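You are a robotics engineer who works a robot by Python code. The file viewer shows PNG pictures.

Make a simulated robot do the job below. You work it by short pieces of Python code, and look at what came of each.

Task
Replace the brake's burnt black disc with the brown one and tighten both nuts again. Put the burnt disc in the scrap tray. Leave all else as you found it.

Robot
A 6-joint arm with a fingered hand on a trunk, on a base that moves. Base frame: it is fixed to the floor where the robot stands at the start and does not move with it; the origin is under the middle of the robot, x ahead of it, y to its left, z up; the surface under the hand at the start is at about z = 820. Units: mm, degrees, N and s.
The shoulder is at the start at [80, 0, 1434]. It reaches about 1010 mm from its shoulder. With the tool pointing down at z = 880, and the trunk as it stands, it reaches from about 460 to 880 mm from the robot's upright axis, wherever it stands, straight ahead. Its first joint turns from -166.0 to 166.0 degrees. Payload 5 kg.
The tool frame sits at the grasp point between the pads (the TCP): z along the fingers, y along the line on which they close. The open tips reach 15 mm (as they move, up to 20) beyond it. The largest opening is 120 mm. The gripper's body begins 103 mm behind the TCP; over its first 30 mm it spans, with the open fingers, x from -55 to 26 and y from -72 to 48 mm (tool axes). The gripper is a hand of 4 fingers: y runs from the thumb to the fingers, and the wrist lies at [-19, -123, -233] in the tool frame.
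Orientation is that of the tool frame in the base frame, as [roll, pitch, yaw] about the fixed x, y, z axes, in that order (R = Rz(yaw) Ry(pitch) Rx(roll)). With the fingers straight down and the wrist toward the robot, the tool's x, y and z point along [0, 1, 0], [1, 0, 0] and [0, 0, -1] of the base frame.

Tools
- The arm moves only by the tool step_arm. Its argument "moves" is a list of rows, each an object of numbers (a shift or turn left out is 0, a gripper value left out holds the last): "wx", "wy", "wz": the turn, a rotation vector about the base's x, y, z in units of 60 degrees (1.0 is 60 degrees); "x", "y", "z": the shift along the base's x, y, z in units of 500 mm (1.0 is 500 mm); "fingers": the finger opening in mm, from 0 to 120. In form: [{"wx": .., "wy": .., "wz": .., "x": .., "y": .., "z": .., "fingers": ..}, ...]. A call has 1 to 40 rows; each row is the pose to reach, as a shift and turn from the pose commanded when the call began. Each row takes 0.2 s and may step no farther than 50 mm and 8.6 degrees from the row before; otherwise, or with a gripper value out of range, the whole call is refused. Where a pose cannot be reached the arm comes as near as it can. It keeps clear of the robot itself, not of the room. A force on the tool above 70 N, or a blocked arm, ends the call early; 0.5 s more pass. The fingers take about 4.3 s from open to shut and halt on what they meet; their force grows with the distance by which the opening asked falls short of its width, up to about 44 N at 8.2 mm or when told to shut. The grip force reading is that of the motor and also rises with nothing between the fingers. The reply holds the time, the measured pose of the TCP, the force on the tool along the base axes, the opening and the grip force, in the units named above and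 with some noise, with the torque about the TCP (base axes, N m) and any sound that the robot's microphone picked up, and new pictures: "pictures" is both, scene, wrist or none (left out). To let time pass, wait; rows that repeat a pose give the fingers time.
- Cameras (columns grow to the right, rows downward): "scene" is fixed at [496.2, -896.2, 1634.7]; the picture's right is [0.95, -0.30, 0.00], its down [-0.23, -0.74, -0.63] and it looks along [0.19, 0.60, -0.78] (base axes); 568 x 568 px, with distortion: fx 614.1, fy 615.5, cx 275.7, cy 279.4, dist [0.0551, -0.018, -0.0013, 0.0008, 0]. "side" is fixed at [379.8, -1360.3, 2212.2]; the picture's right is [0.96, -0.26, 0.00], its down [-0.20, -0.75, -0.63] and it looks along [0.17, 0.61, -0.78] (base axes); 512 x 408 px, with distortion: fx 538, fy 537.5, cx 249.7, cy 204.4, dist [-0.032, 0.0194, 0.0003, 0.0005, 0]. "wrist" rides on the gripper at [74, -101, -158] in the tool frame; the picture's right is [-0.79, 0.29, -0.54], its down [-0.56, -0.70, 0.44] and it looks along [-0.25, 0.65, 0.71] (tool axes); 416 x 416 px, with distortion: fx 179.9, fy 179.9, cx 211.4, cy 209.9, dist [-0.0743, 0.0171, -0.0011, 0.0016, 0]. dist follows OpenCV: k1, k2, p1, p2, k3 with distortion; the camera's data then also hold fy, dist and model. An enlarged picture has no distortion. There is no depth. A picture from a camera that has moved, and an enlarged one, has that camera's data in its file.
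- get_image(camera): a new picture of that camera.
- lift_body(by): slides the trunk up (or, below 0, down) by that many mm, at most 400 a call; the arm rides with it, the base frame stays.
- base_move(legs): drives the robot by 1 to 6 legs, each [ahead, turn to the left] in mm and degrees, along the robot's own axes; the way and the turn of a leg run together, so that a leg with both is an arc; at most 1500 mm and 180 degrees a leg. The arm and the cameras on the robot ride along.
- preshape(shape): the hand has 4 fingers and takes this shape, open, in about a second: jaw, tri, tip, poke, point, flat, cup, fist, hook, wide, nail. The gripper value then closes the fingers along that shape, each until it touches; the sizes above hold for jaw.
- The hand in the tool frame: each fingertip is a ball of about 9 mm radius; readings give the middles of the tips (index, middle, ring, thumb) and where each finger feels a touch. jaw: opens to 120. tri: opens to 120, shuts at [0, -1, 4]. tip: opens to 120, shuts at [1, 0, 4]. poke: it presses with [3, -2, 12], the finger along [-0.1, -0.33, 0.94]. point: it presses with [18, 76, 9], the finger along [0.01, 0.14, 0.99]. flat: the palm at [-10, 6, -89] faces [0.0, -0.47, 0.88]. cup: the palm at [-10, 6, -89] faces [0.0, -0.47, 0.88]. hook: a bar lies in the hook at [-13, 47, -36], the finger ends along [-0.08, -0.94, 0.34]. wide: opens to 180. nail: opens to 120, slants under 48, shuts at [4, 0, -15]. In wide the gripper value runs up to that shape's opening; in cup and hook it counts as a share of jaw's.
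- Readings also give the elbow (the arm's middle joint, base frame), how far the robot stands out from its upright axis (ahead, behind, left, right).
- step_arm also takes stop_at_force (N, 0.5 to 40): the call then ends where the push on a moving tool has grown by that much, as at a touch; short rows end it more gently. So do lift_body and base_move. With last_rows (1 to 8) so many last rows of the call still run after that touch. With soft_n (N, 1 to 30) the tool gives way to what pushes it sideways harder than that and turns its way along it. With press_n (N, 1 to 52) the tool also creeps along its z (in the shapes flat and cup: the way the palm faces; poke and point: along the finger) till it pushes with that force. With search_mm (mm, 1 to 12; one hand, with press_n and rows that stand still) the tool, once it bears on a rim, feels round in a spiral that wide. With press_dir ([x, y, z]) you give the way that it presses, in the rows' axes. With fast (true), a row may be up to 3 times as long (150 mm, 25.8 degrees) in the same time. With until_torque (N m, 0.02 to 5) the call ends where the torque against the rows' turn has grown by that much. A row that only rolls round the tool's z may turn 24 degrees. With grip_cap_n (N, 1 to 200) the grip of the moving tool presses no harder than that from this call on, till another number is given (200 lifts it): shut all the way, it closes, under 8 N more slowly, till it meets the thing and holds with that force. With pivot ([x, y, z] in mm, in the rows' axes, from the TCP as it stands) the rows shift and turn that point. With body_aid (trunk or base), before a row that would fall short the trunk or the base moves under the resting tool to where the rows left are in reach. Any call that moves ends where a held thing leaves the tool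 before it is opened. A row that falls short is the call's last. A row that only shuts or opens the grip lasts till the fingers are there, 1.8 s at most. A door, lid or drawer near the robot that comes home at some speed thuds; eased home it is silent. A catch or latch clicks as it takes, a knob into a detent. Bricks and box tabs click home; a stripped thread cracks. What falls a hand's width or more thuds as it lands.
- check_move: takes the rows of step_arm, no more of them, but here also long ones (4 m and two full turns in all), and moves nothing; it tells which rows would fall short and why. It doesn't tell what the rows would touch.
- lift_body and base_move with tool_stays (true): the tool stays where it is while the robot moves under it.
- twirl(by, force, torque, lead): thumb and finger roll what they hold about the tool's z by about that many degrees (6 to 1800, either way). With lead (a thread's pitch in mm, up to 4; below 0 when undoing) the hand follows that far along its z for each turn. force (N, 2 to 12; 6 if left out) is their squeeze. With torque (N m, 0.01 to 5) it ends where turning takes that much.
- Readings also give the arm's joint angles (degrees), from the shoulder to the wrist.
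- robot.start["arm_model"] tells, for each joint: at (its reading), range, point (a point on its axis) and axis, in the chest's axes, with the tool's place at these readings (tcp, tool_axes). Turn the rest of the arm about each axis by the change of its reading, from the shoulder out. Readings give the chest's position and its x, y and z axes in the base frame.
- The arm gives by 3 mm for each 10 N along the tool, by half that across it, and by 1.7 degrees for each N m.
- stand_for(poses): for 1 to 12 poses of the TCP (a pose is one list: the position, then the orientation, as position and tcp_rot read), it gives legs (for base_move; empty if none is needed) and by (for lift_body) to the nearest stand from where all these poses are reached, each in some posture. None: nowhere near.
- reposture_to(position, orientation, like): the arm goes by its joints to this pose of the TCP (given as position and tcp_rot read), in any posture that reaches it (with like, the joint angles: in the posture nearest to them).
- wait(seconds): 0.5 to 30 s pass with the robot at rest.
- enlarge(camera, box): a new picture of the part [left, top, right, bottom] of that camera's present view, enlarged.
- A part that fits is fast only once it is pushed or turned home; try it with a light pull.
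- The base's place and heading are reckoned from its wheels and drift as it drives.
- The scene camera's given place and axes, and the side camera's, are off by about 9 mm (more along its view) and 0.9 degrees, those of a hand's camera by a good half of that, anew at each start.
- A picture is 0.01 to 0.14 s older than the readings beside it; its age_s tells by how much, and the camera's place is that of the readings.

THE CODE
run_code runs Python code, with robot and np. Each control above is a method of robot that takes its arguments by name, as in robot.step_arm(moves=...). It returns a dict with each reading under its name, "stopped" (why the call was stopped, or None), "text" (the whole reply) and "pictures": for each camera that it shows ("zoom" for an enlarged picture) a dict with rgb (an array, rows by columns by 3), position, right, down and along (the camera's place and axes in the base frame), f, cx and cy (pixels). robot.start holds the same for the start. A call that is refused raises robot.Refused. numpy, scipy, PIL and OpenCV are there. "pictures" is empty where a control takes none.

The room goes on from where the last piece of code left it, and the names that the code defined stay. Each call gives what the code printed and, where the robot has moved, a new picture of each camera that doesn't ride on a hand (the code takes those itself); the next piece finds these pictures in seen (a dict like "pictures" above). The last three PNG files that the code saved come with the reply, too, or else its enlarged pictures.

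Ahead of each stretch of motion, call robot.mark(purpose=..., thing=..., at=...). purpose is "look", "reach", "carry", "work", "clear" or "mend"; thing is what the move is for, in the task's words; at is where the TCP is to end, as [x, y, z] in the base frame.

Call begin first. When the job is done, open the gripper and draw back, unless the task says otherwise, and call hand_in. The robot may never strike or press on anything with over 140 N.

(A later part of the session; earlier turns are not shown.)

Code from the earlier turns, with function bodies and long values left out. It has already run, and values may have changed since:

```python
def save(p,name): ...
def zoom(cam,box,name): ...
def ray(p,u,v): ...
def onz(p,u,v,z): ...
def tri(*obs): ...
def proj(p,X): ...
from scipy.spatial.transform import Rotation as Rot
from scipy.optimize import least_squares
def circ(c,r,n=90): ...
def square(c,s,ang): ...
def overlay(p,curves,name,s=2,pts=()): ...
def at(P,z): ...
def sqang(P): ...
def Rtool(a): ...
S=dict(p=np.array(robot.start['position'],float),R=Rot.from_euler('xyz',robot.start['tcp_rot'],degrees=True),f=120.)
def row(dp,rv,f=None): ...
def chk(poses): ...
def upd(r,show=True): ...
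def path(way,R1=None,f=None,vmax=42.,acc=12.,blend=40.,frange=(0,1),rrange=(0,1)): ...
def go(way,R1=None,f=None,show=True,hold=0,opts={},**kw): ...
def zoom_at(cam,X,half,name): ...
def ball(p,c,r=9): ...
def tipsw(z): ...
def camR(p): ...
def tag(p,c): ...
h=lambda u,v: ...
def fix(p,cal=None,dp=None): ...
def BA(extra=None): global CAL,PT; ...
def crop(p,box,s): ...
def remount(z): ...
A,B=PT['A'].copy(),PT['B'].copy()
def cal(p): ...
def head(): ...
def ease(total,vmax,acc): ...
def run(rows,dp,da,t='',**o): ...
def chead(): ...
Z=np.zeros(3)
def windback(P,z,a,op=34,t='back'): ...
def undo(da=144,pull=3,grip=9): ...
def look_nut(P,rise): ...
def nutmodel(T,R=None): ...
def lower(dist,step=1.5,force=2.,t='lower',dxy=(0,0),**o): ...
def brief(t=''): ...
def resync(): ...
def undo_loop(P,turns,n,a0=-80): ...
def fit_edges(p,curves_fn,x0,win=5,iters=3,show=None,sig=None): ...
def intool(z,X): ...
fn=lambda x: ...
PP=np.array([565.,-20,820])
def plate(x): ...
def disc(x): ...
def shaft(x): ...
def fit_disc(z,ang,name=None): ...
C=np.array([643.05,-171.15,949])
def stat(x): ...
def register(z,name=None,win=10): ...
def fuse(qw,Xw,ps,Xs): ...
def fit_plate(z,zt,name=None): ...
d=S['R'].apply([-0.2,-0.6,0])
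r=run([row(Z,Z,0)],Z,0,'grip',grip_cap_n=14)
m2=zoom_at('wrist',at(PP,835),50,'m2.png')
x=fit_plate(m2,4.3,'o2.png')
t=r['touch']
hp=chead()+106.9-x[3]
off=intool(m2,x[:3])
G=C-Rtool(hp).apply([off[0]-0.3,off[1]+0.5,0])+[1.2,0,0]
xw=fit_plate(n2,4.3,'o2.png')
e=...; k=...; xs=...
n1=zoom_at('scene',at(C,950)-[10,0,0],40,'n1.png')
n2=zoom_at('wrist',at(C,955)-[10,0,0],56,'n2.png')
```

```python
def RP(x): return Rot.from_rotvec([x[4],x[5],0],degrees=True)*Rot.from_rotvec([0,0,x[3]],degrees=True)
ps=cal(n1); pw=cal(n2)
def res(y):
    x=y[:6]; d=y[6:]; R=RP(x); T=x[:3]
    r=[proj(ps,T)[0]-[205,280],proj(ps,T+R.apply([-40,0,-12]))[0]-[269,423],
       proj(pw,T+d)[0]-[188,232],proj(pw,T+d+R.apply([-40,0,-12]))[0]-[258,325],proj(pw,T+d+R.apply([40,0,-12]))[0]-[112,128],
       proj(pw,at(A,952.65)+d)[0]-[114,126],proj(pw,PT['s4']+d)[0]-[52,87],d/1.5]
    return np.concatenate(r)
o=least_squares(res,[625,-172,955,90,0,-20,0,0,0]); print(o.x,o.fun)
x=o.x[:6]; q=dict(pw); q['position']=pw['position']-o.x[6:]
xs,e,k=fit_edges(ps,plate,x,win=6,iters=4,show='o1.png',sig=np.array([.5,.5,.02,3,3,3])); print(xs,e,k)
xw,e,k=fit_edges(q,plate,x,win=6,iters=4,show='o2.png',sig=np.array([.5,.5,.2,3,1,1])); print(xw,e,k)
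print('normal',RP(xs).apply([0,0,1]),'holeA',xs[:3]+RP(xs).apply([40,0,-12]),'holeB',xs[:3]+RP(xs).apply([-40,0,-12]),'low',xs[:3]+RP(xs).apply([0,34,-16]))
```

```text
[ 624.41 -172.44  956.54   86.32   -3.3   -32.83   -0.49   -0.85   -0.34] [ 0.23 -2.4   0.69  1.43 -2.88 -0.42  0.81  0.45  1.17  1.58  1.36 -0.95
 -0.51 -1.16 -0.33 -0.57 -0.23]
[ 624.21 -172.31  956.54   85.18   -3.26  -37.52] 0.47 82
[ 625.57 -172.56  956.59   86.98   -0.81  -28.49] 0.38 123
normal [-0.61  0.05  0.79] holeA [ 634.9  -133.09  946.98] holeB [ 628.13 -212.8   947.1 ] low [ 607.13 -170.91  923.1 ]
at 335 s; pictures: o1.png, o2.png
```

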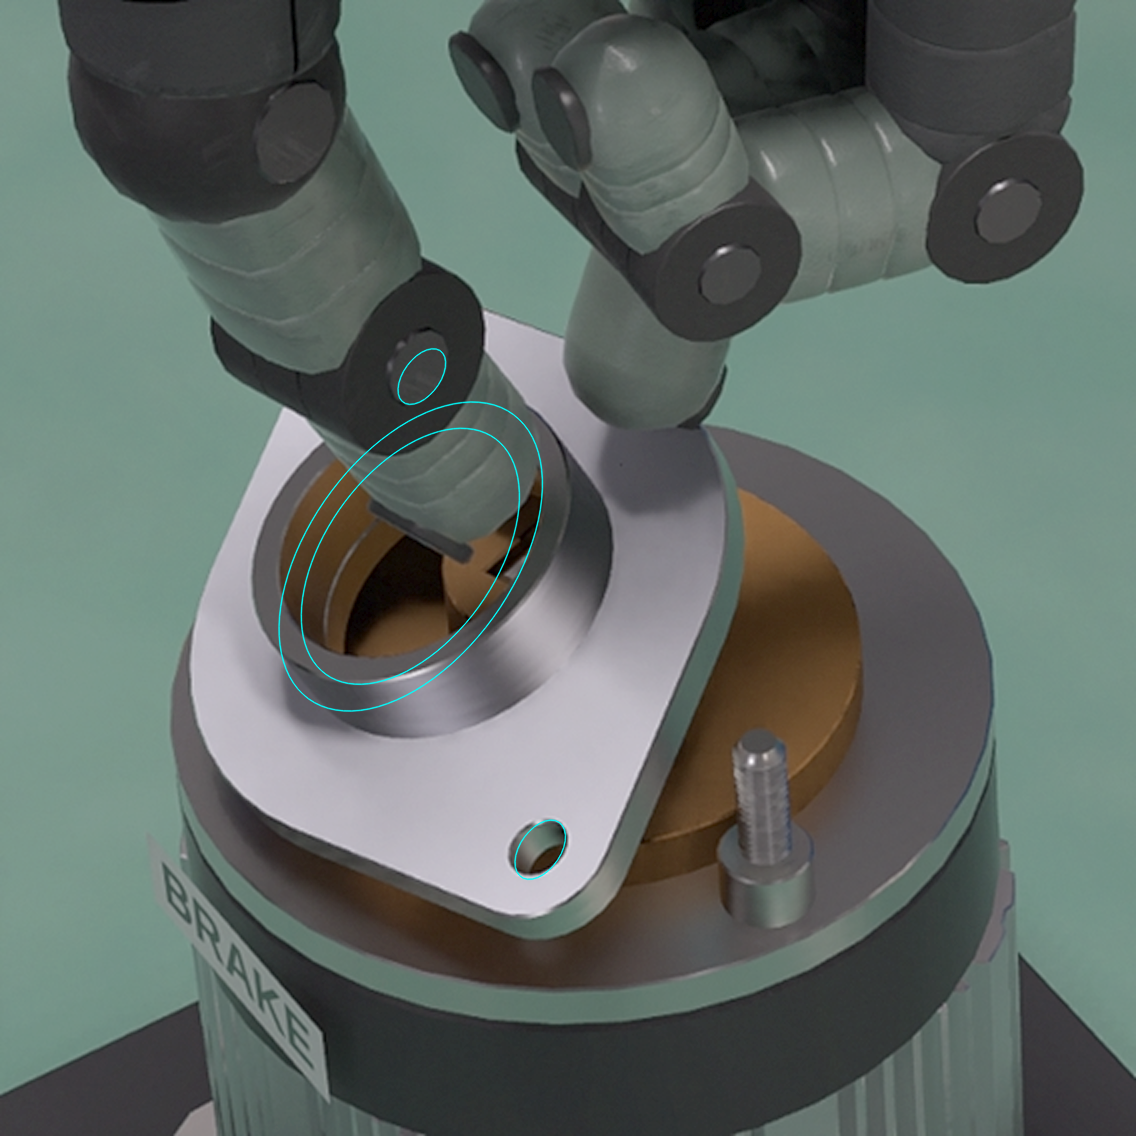

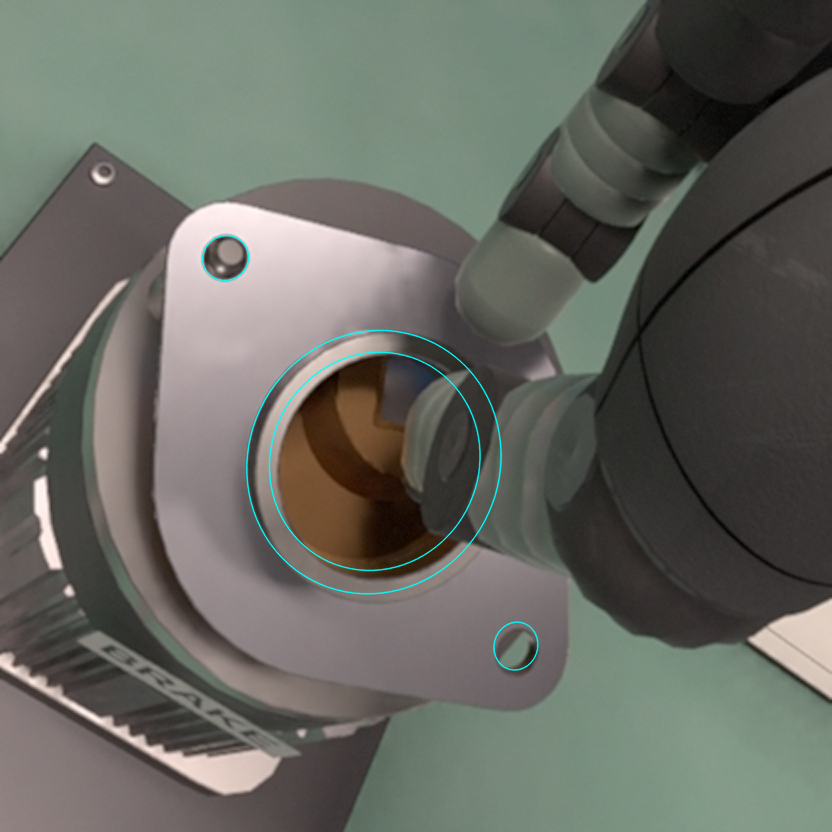

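```python
def dist_curve(p,c,pts):
    uv=proj(p,c); out=[]
    for u in pts:
        u=np.array(h(*u)); a=uv[:-1]; b=uv[1:]; t=np.clip(((u-a)*(b-a)).sum(1)/((b-a)**2).sum(1),0,1)
        dd=a+t[:,None]*(b-a)-u; n=np.linalg.norm(dd,axis=1); i=n.argmin(); out.append(n[i]*np.sign((b-a)[i,0]*dd[i,1]-(b-a)[i,1]*dd[i,0]))
    return np.array(out)
def res(y):
    x=y[:6]; d=y[6:]; R=RP(x); T=x[:3]; W=lambda c:T+R.apply(c)
    r=[proj(ps,W([-40,0,-12]))[0]-[269,423],
       proj(pw,d+W([-40,0,-12]))[0]-[258.5,325],proj(pw,d+W([40,0,-12]))[0]-[112,128],
       proj(pw,at(A,952.65)+d)[0]-[114,126],proj(pw,PT['s4']+d)[0]-[51.5,86.5],d/1.5,
       dist_curve(ps,W(circ([0,0,0],19.8)),[(252,575),(272,490),(330,428),(293,660),(370,683),(450,665),(530,595),(568,500)]),
       dist_curve(ps,W(circ([0,0,0],16.4)),[(280,560),(310,635),(370,657),(450,632),(541,500)]),
       dist_curve(ps,W(circ([0,0,-12],19.8)),[(612,545),(570,655),(410,738),(500,713),(330,712)]),
       dist_curve(pw,d+W(circ([0,0,0],19.8)),[(256,470),(375,602)]),dist_curve(pw,d+W(circ([0,0,0],16.4)),[(278,470),(375,578)])]
    return np.concatenate(r)
o=least_squares(res,[625,-175,960,86,0,-22,0,0,0]); print(o.x,o.fun)
PX=o.x[:6]; q=dict(pw); q['position']=pw['position']-o.x[6:]
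def outline(x,z=-12,r=33.3,r2=8.7):
    from scipy.spatial import ConvexHull
    P=np.vstack([circ([0,0,z],r),circ([40,0,z],r2),circ([-40,0,z],r2)]); v=ConvexHull(P[:,:2]).vertices
    return x[:3]+RP(x).apply(P[np.r_[v,v[0]]])
overlay(ps,plate(PX)+[outline(PX),outline(PX,-16.7)],'o1.png'); overlay(q,plate(PX)+[outline(PX)],'o2.png')
R=RP(PX); print('normal',R.apply([0,0,1]),'holeA',PX[:3]+R.apply([40,0,-12]),PX[:3]+R.apply([40,0,-16.7]),'holeB',PX[:3]+R.apply([-40,0,-12]),'low',PX[:3]+R.apply([0,33.3,-16.7]),'high',PX[:3]+R.apply([0,-33.3,-12]))
```

```text
[ 624.2  -173.59  961.4    88.13    4.57  -23.14   -0.95   -0.85   -0.05] [ 1.29  1.18 -1.33 -0.11 -0.08 -0.02  0.68 -0.45 -0.54 -0.41 -0.63 -0.57
 -0.03  1.01 -1.57 -0.45  0.52 -0.78 -2.42 -0.6   0.07  1.36  0.7  -0.74
  0.62 -0.07  0.51  0.55 -0.07  0.5  -0.91 -0.19  0.32 -0.78  0.24]
normal [-0.39 -0.08  0.92] holeA [ 629.48 -132.83  954.01] [ 631.33 -132.46  949.71] holeB [ 628.35 -212.49  946.79] low [ 600.14 -170.68  933.11] high [ 659.54 -174.27  963.38]
at 335 s; pictures: o1.png, o2.png
```

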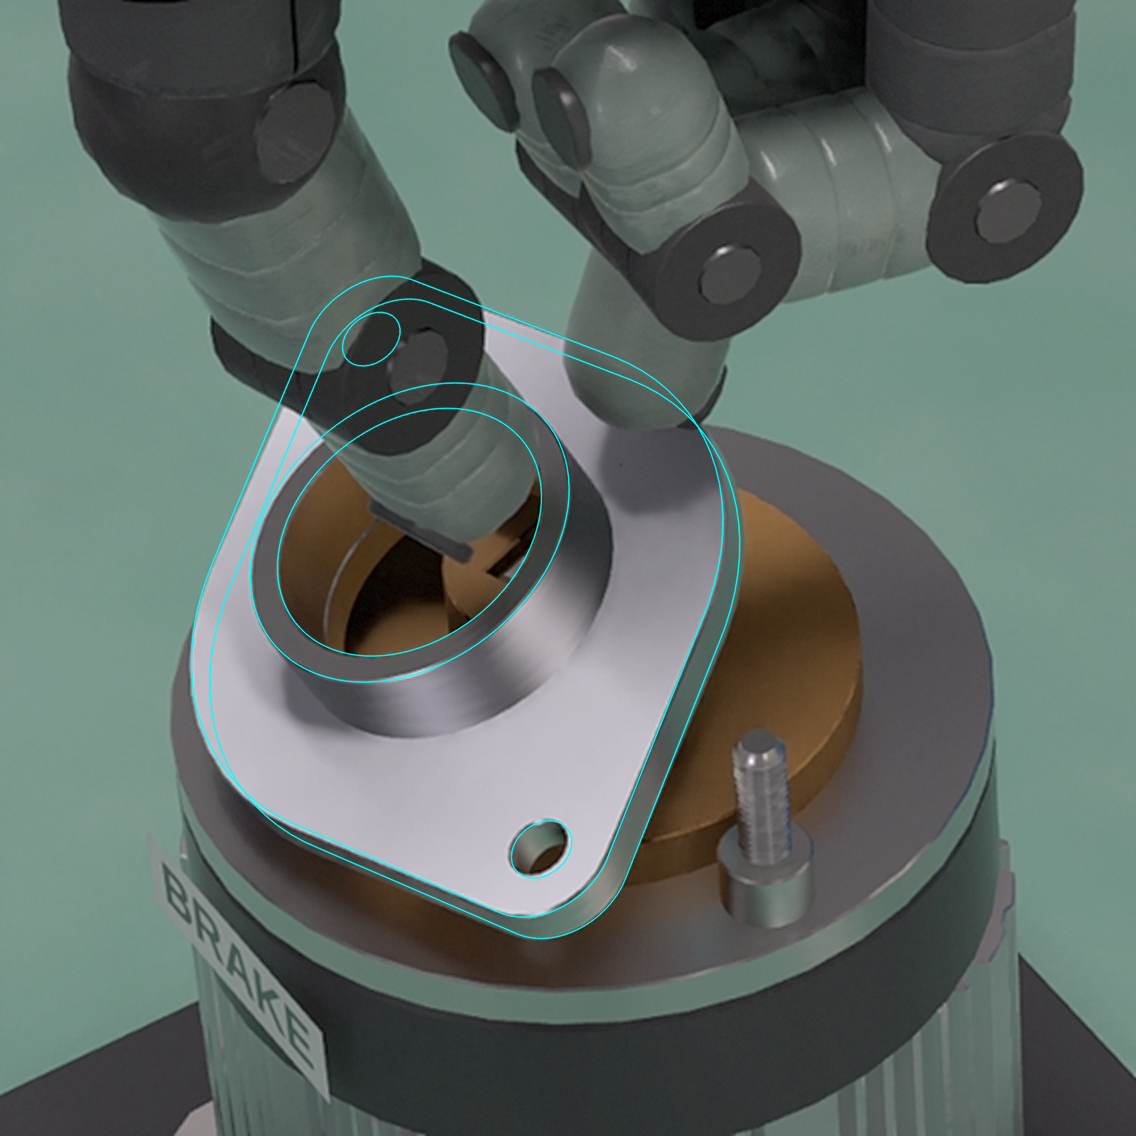

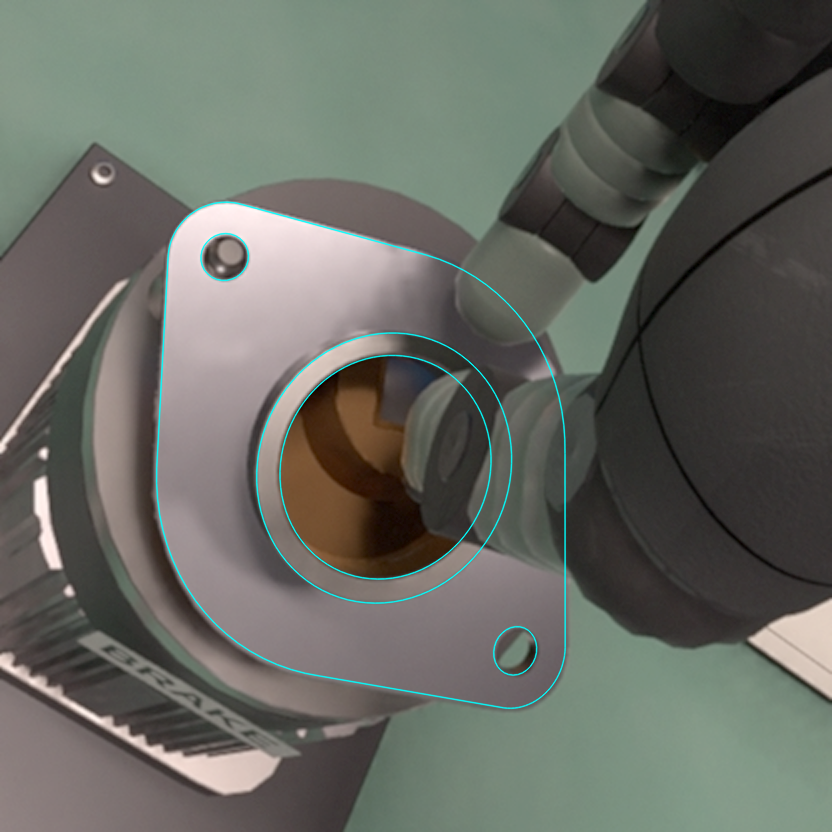

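```python
nrm=RP(PX).apply([0,0,1]); Rt=Rot.from_rotvec([PX[4],PX[5],0],degrees=True)*Rtool(0)*Rot.from_rotvec([-1.0,0,0],degrees=True)
print('thumb, index height over collar top when TCP on it',Rt.apply([0,-27,3.2])@nrm,Rt.apply([0,27,5])@nrm)
H=PX[:3]+nrm*45
print(robot.check_move(moves=[row(H-S['p'],(Rt*S['R'].inv()).as_rotvec(degrees=True)),row(PX[:3]-S['p'],(Rt*S['R'].inv()).as_rotvec(degrees=True))])['text'])
robot.mark(purpose='mend',thing='brake plate',at=[float(v) for v in PX[:3]+nrm*4])
go([S['p']+[0,0,24],H],Rt,vmax=12,acc=4,blend=12,rrange=(0.25,1),show=False); brief('clear')
upd(robot.preshape(shape='tri'))
n4=zoom_at('scene',H-[0,0,15],64,'n4.png');n5=zoom_at('wrist',PX[:3],70,'n5.png')
overlay(cal(n4),plate(PX)+[outline(PX)],'o1.png')
```

```text
thumb, index height over collar top when TCP on it -3.6707275983071095 -4.528023501975301
every row is in reach
fingertips at the last pose, as now bent (base frame): [[637.0, -171.0, 961.0], [599.0, -189.0, 1009.0], [590.0, -211.0, 1015.0], [613.0, -173.0, 954.0]]
clear t 337.5 [606.0, -176.9, 1002.6] [155.7, -4.5, 91.1] F [-0.3, -0.3, -0.1] T [0.0, -0.03, 0.01] op 0.0 2.4  {}
time: 338.4
position: [606.3, -176.6, 1002.6]
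tcp_rot: [155.8, -4.5, 91.1]
force: [-0.7, 0.0, -0.5]
torque: [0.0, -0.03, -0.02]
opening: 116.2
grip_force: 0.2
shape: tri
fingertips: [[11.3, 65.4, 5.6], [-11.0, 65.4, 4.5], [-33.1, -7.5, -65.6], [-0.5, -69.0, 2.5]]
at 338 s; pictures: scene, side, n4.png, n5.png, o1.png
```

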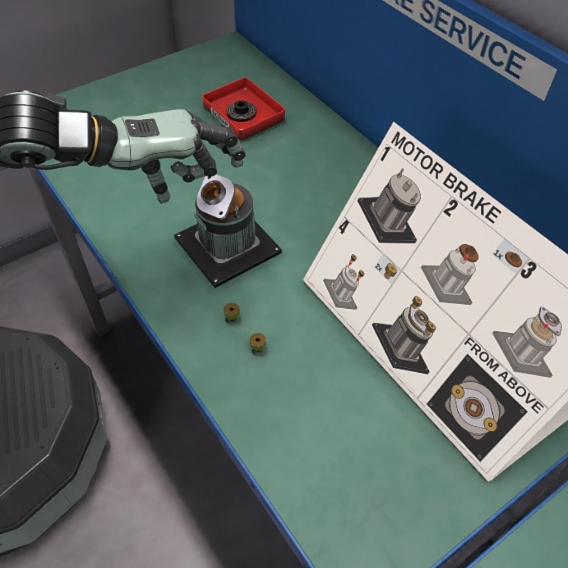

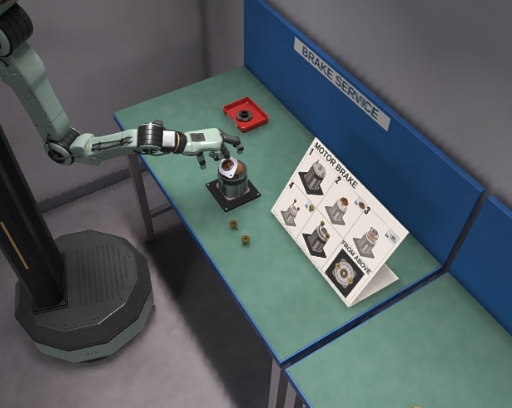

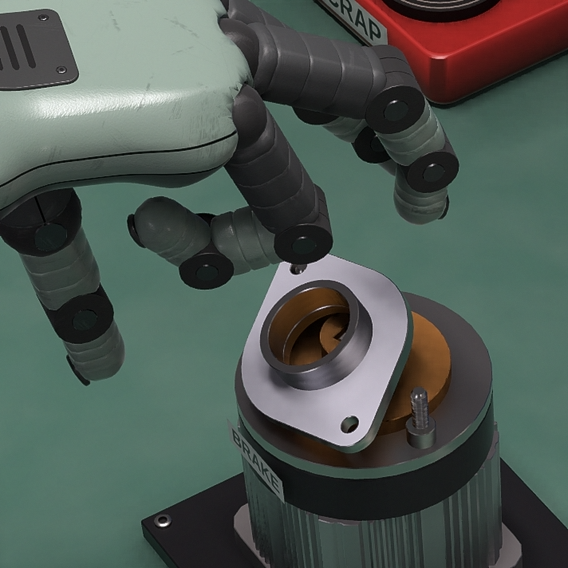

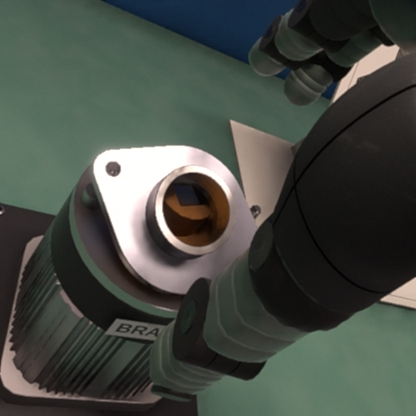

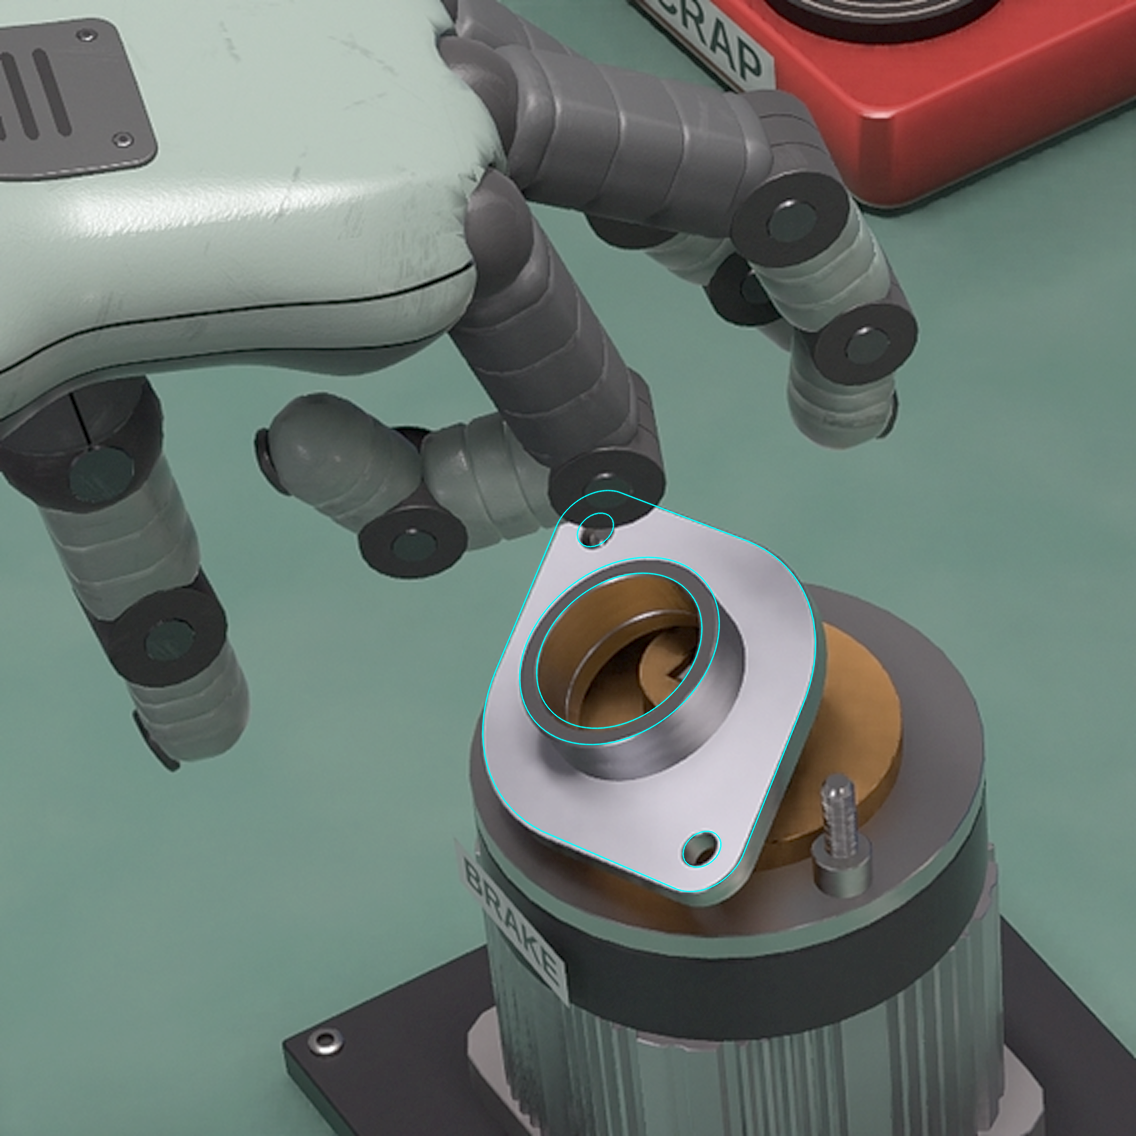

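```python
G0=PX[:3]-Rt.apply([0,0.6,0])
p1=G0+nrm*22; dp=p1-S['p']
rows=[row(dp*(k+1)/14,Z,40) for k in range(14)]+[row(dp,Z)]*2
r=run(rows,dp,0,'approach'); print(r['fingertips'])
def plate_now(zt,tag_='p'):
    s=zoom_at('scene',S['pm']-[0,0,10],48,tag_+'1.png'); w=zoom_at('wrist',S['pm']+S['Rm'].apply([0,0,zt+5]),56,tag_+'2.png'); return s,w
s,w=plate_now(22)
xw,e,k=fit_edges(cal(w),plate,PX,win=8,iters=4,show='o2.png',sig=np.array([2,2,2,3,.3,.3])); print(xw,e,k,intool(w,xw[:3]),intool(w,PX[:3]))
overlay(cal(s),plate(PX)+[outline(PX)]+[ball(s,t) for t in tipsw(s)],'o1.png')
```

```text
approach t 341.8 [614.4, -175.4, 982.6] [155.8, -4.5, 91.1] F [0.27, 0.08, 0.02] T [-0.02, 0.0, 0.0] op 40.0 0.1  {}
[[11.5, 29.2, 4.9], [-11.7, 28.8, 4.5], [-32.7, -8.5, -64.4], [0.0, -29.9, 2.6]]
[ 622.94 -174.18  960.62   87.18    2.85  -24.35] 0.48 178 [-0.68 -1.21 23.57] [-0.05  0.26 23.43]
at 342 s; pictures: scene, side, p2.png, o2.png, o1.png
```

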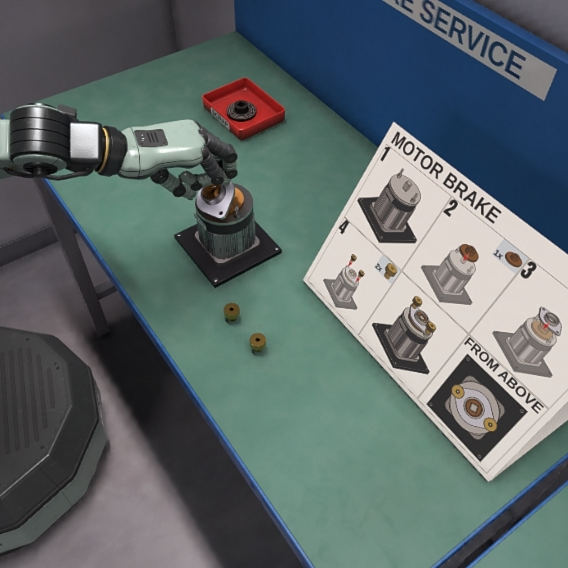

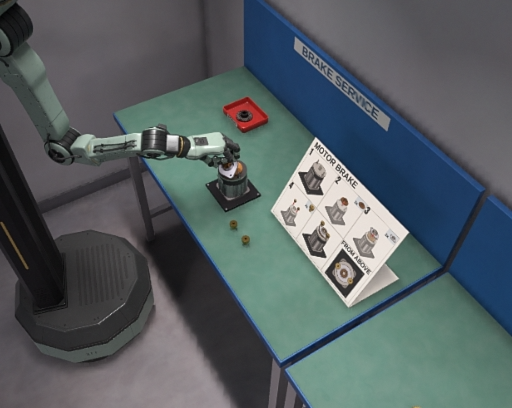

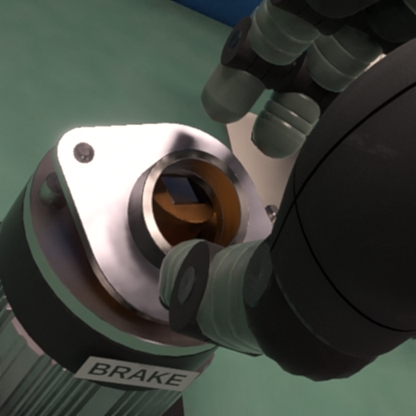

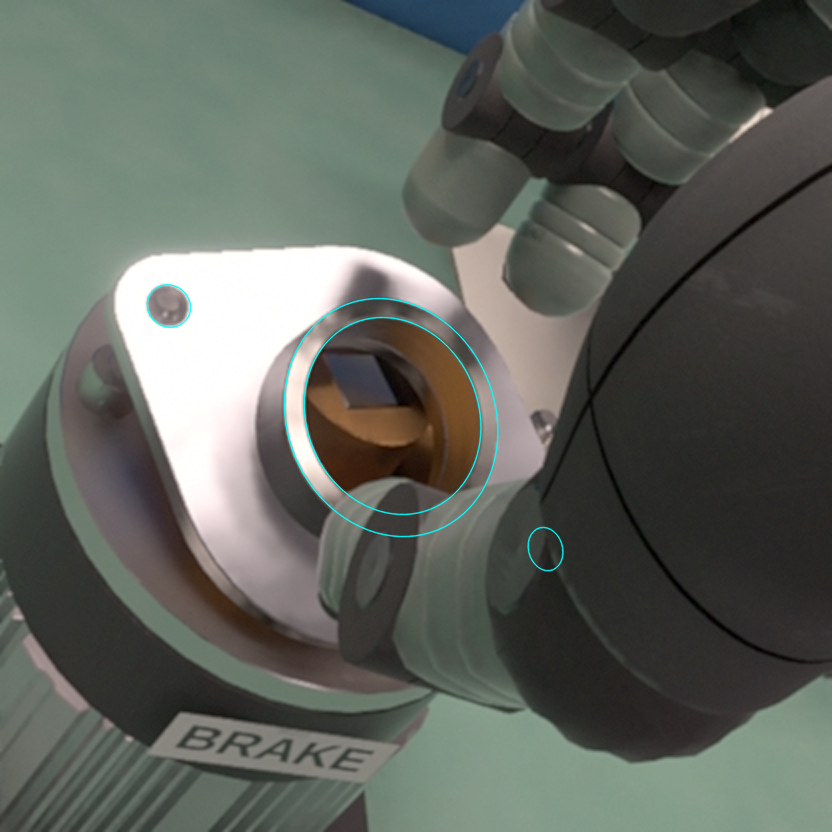

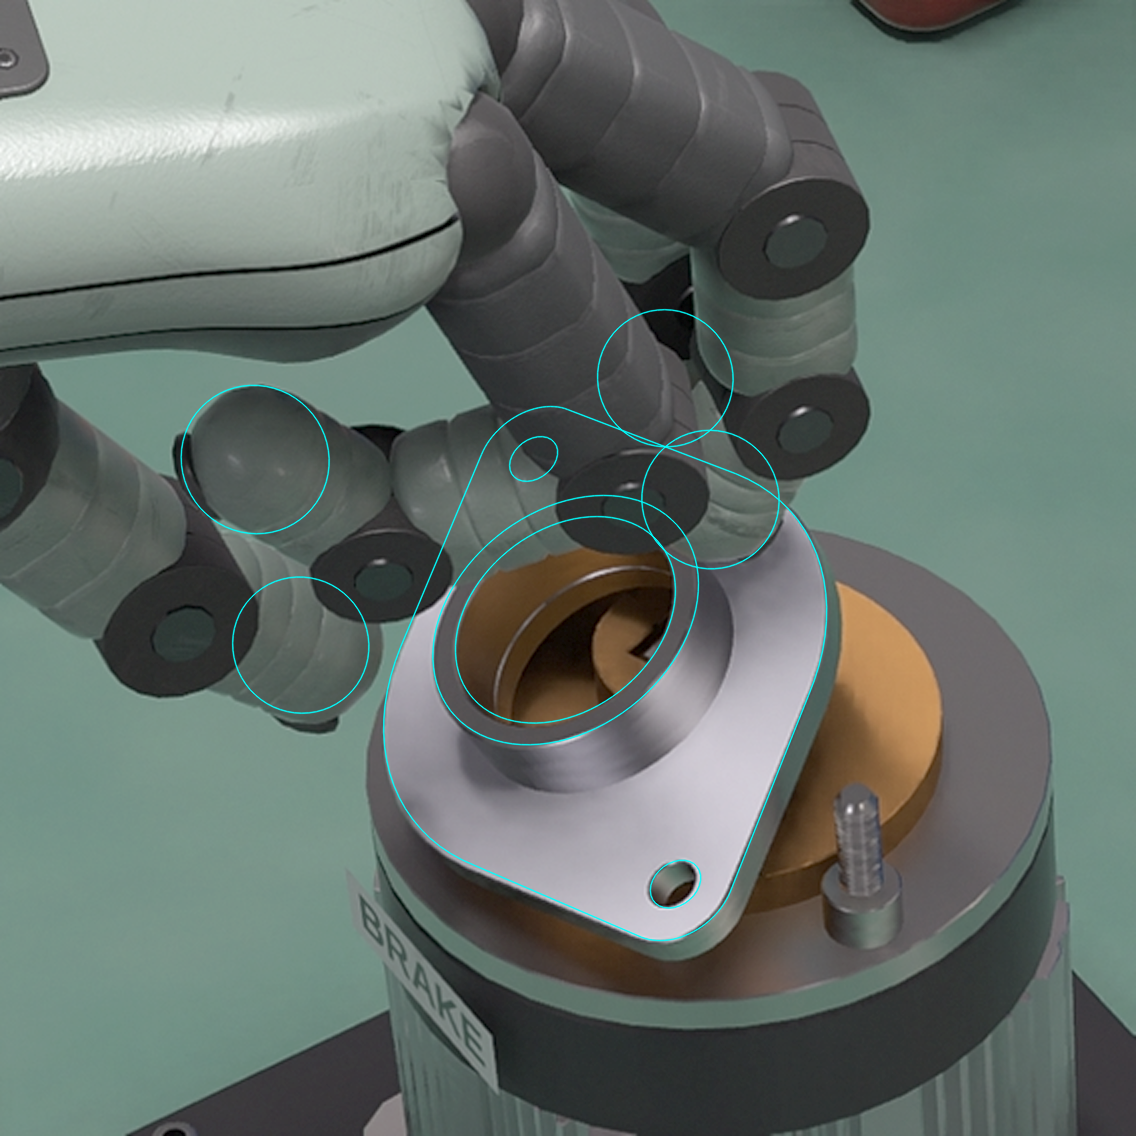

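```python
lat=Rt.apply([-0.5,-0.8,0]); ax=Rt.apply([0,0,1])
dp=lat+ax*17
r=run([row(lat+ax*17*(k+1)/9,Z) for k in range(9)]+[row(dp,Z)],dp,0,'in',stop_at_force=1.5); print(r['fingertips'])
if r['stopped']: S['R']=Rt; S['p']=S['pm'].copy()
s,w=plate_now(6)
xw,e,k=fit_edges(cal(w),plate,PX,win=8,iters=4,show='o2.png',sig=np.array([2,2,2,3,.3,.3])); print(xw,e,k,intool(w,xw[:3]),intool(w,PX[:3]))
overlay(cal(s),plate(PX)+[outline(PX)]+[ball(s,t) for t in tipsw(s)],'o1.png')
```

```text
in t 344.2 [622.1, -174.4, 964.5] [155.8, -4.5, 91.1] F [1.1, 0.5, 0.0] T [0.01, 0.0, -0.01] op 40.0 0.1  {}
[[11.5, 29.2, 4.9], [-11.7, 28.8, 4.5], [-32.7, -8.5, -64.4], [0.0, -29.9, 2.6]]
[ 624.56 -173.62  959.     87.95    3.49  -24.78] 0.44 194 [ 0.29 -0.02  6.07] [0.52 0.64 3.74]
at 344 s; pictures: scene, side, p2.png, o2.png, o1.png
```

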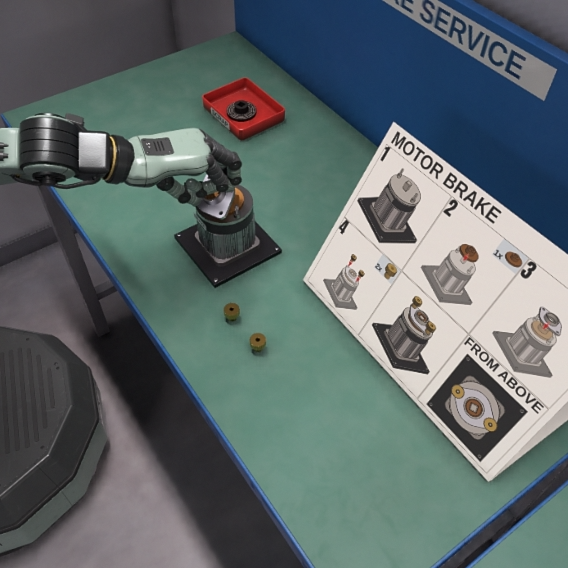

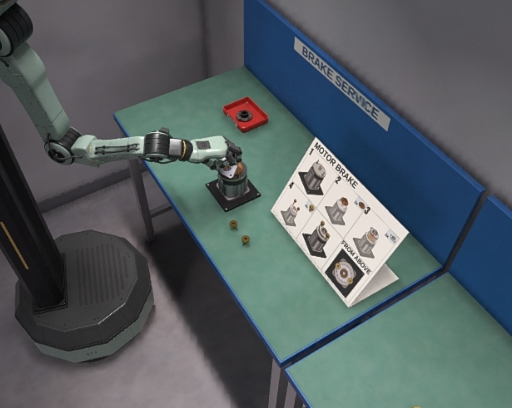

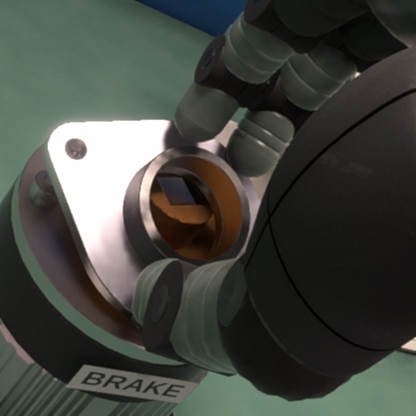

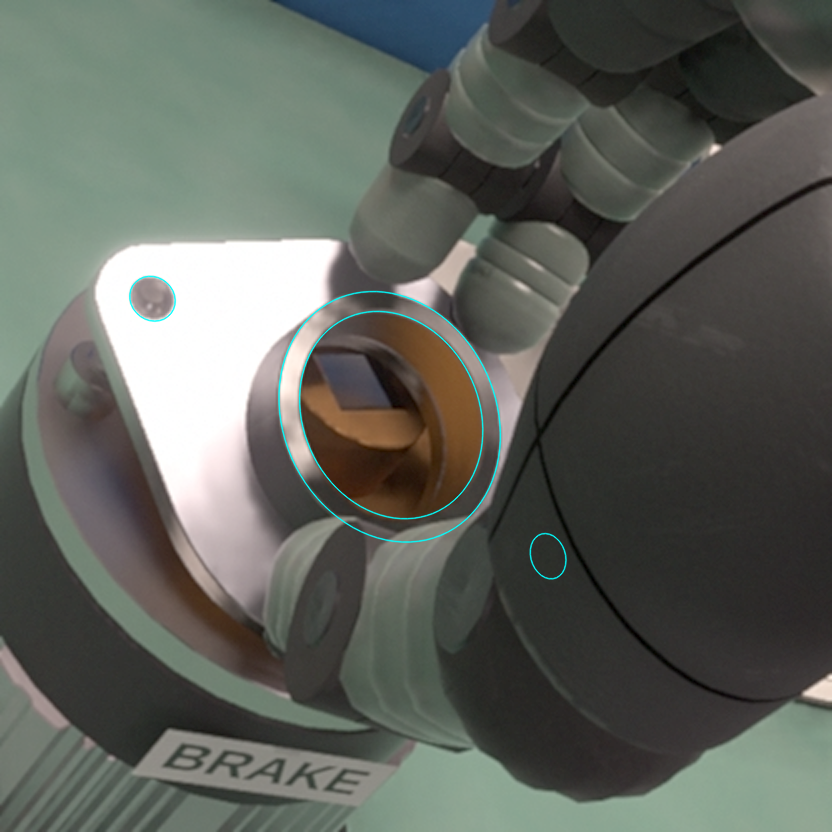

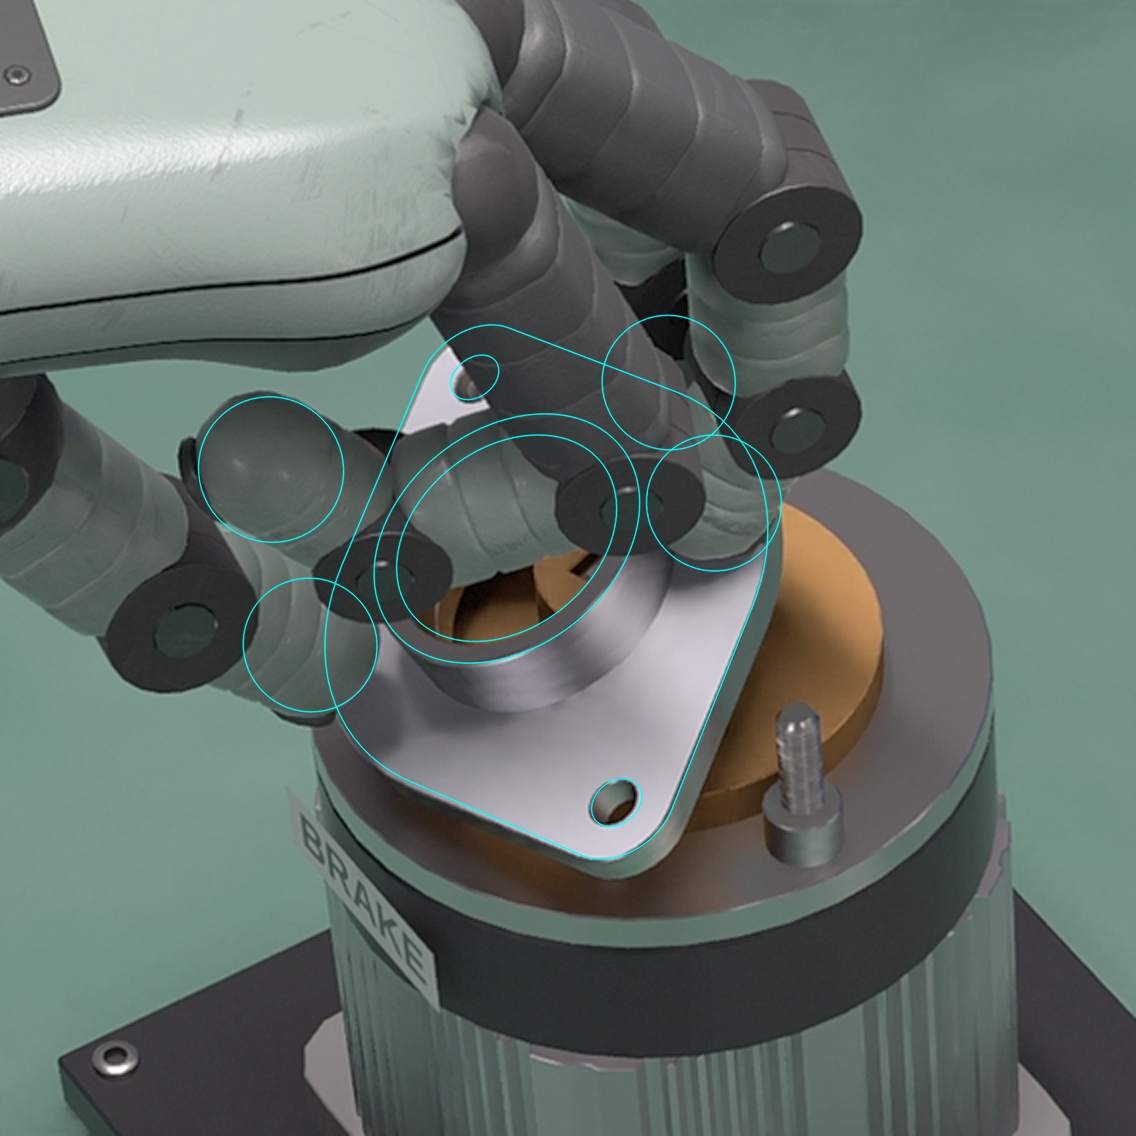

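```python
lat=Rt.apply([0,0.7,0]); dp=lat+ax*4.2
p0=S['p'].copy()
r=run([row(lat+ax*4.2*(k+1)/6,Z) for k in range(6)]+[row(dp,Z)]*2,dp,0,'in',stop_at_force=1.8); print(r['fingertips'])
if r['stopped']: S['R']=Rt; S['p']=p0+lat+ax*np.clip((S['pm']-p0)@ax,0,4.2)
s,w=plate_now(3)
xw,e,k=fit_edges(cal(w),plate,PX,win=8,iters=4,show='o2.png',sig=np.array([2,2,2,3,.3,.3])); print(xw,e,k,intool(w,xw[:3]),intool(w,PX[:3]))
overlay(cal(s),plate(PX)+[outline(PX)]+[ball(s,t) for t in tipsw(s)],'o1.png')
```

```text
in t 346.0 [622.8, -174.7, 963.7] [155.8, -4.5, 91.1] F [-0.4, 0.1, 0.8] T [0.01, -0.06, 0.0] op 40.0 0.1 stopped in row 7: the force on the tool changed by as much as was asked; the commanded pose now lies on the ro {'touch': [[9.8, 32.0, 14.7], None, None, None]}
[[11.5, 29.2, 4.9], [-10.3, 29.0, 4.1], [-32.7, -8.5, -64.4], [0.0, -29.9, 2.6]]
[ 623.59 -174.73  960.5    87.58    3.11  -24.34] 0.55 188 [-0.29 -0.59  3.22] [0.9  0.32 2.75]
at 346 s; pictures: scene, side, p2.png, o2.png, o1.png
```

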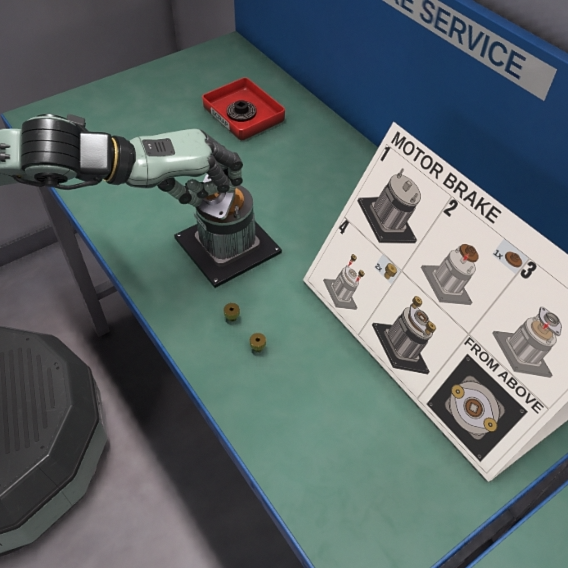

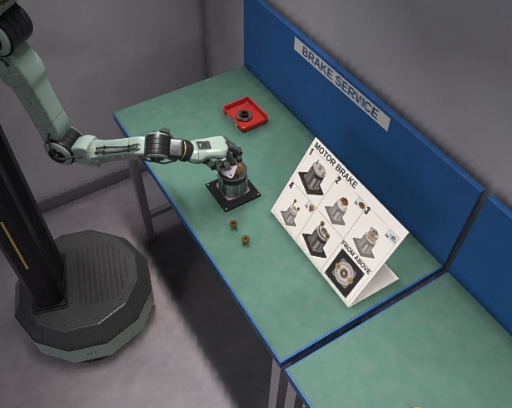

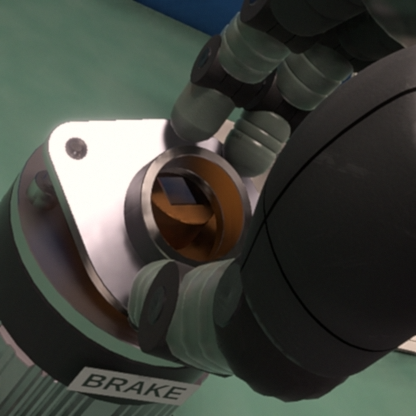

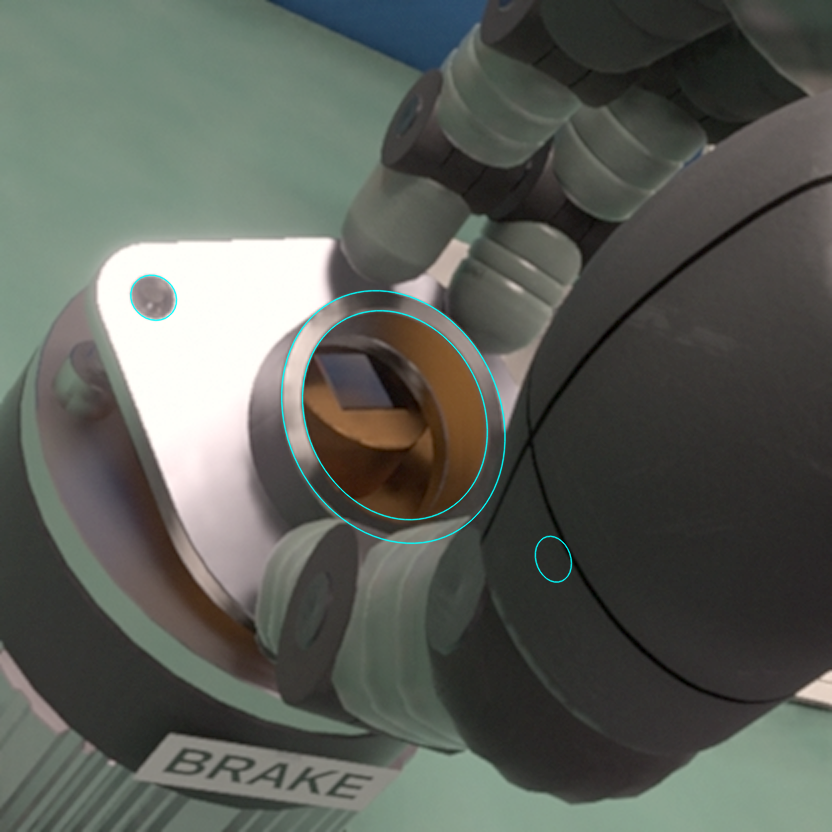

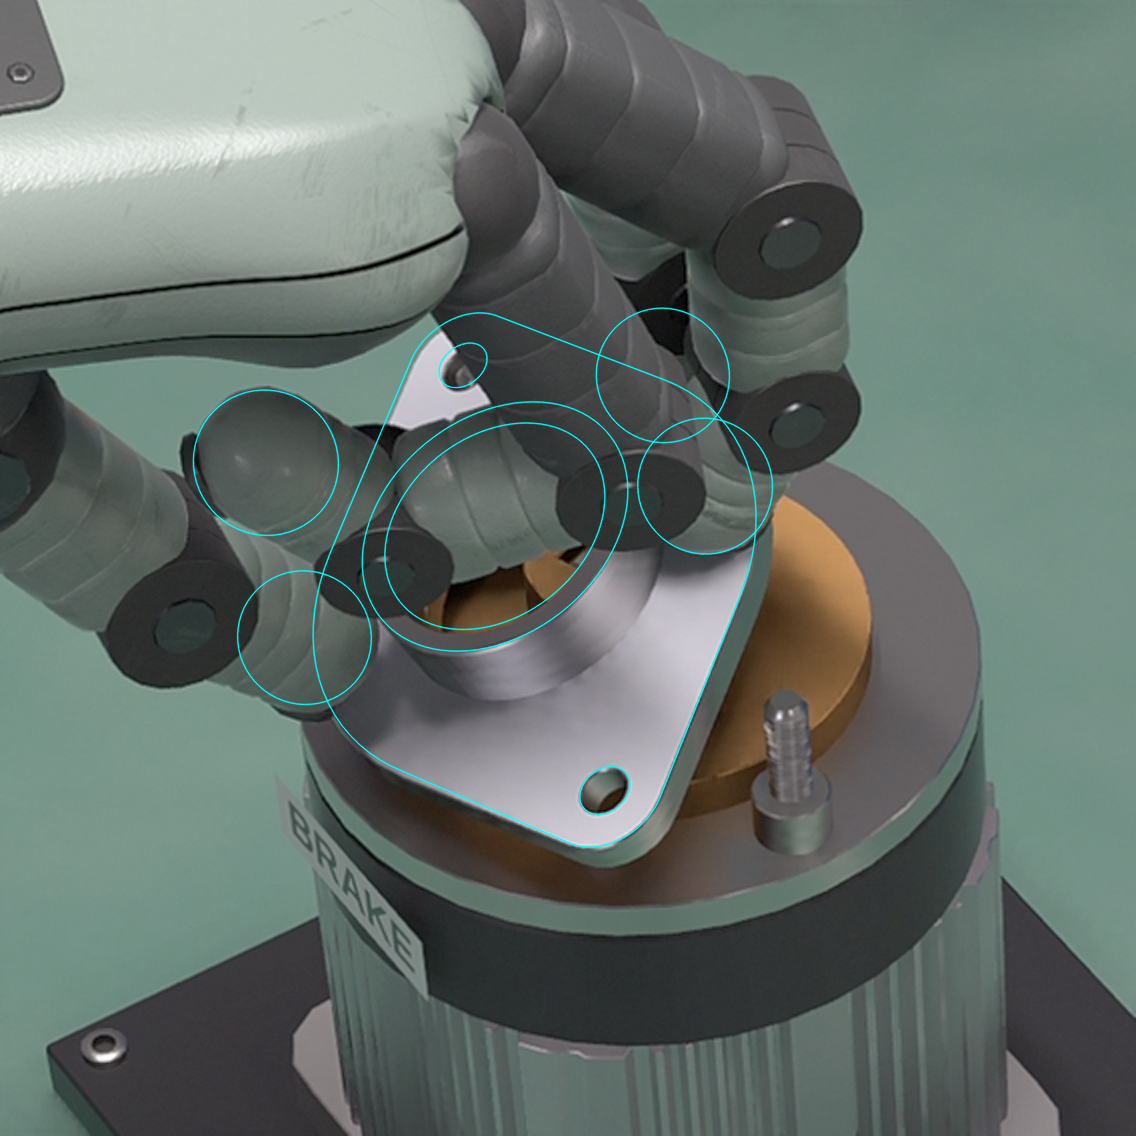

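```python
dR=Rot.from_rotvec(Rt.apply([-1.3,0,0]),degrees=True); pv=Rt.apply([0,32,14.7])
dp=pv-dR.apply(pv)+ax*0.2+Rt.apply([0,0.4,0]); rv=dR.as_rotvec(degrees=True)
r=upd(robot.step_arm(moves=[row(dp/2,rv/2),row(dp,rv),row(dp,rv)]),False); brief('rock'); S['p']=S['p']+dp; S['R']=dR*Rt
r=run([row(Z,Z,0)],Z,0,'grip',grip_cap_n=12); print(r['fingertips'])
s,w=plate_now(3)
xw,e,k=fit_edges(cal(w),plate,PX,win=8,iters=4,show='o2.png',sig=np.array([2,2,2,3,.3,.3])); print(xw,e,k,intool(w,xw[:3]),intool(w,PX[:3]))
overlay(cal(s),plate(PX)+[outline(PX)]+[ball(s,t) for t in tipsw(s)],'o1.png')
```

```text
rock t 346.7 [623.0, -175.1, 963.3] [154.3, -4.5, 91.2] F [-2.7, 0.6, 2.3] T [0.0, 0.0, 0.04] op 40.4 0.1  {'touch': [[11.9, 29.8, 15.4], None, None, [2.6, -32.3, 13.0]]}
grip t 348.0 [622.9, -174.7, 963.3] [154.4, -4.2, 91.0] F [-1.4, -0.59, 1.7] T [0.02, 0.04, -0.01] op 31.7 11.8  {'touch': [[8.1, 19.0, 7.8], [-8.9, 18.5, 4.6], None, [1.0, -21.4, 4.7]]}
[[10.6, 24.8, 4.7], [-11.2, 25.5, 5.2], [-32.6, -8.5, -71.0], [0.5, -26.6, 2.7]]
[ 624.95 -174.97  959.83   88.88    3.49  -26.51] 0.51 182 [-0.56  0.36  3.98] [0.95 0.34 2.35]
at 348 s; pictures: scene, side, p2.png, o2.png, o1.png
```

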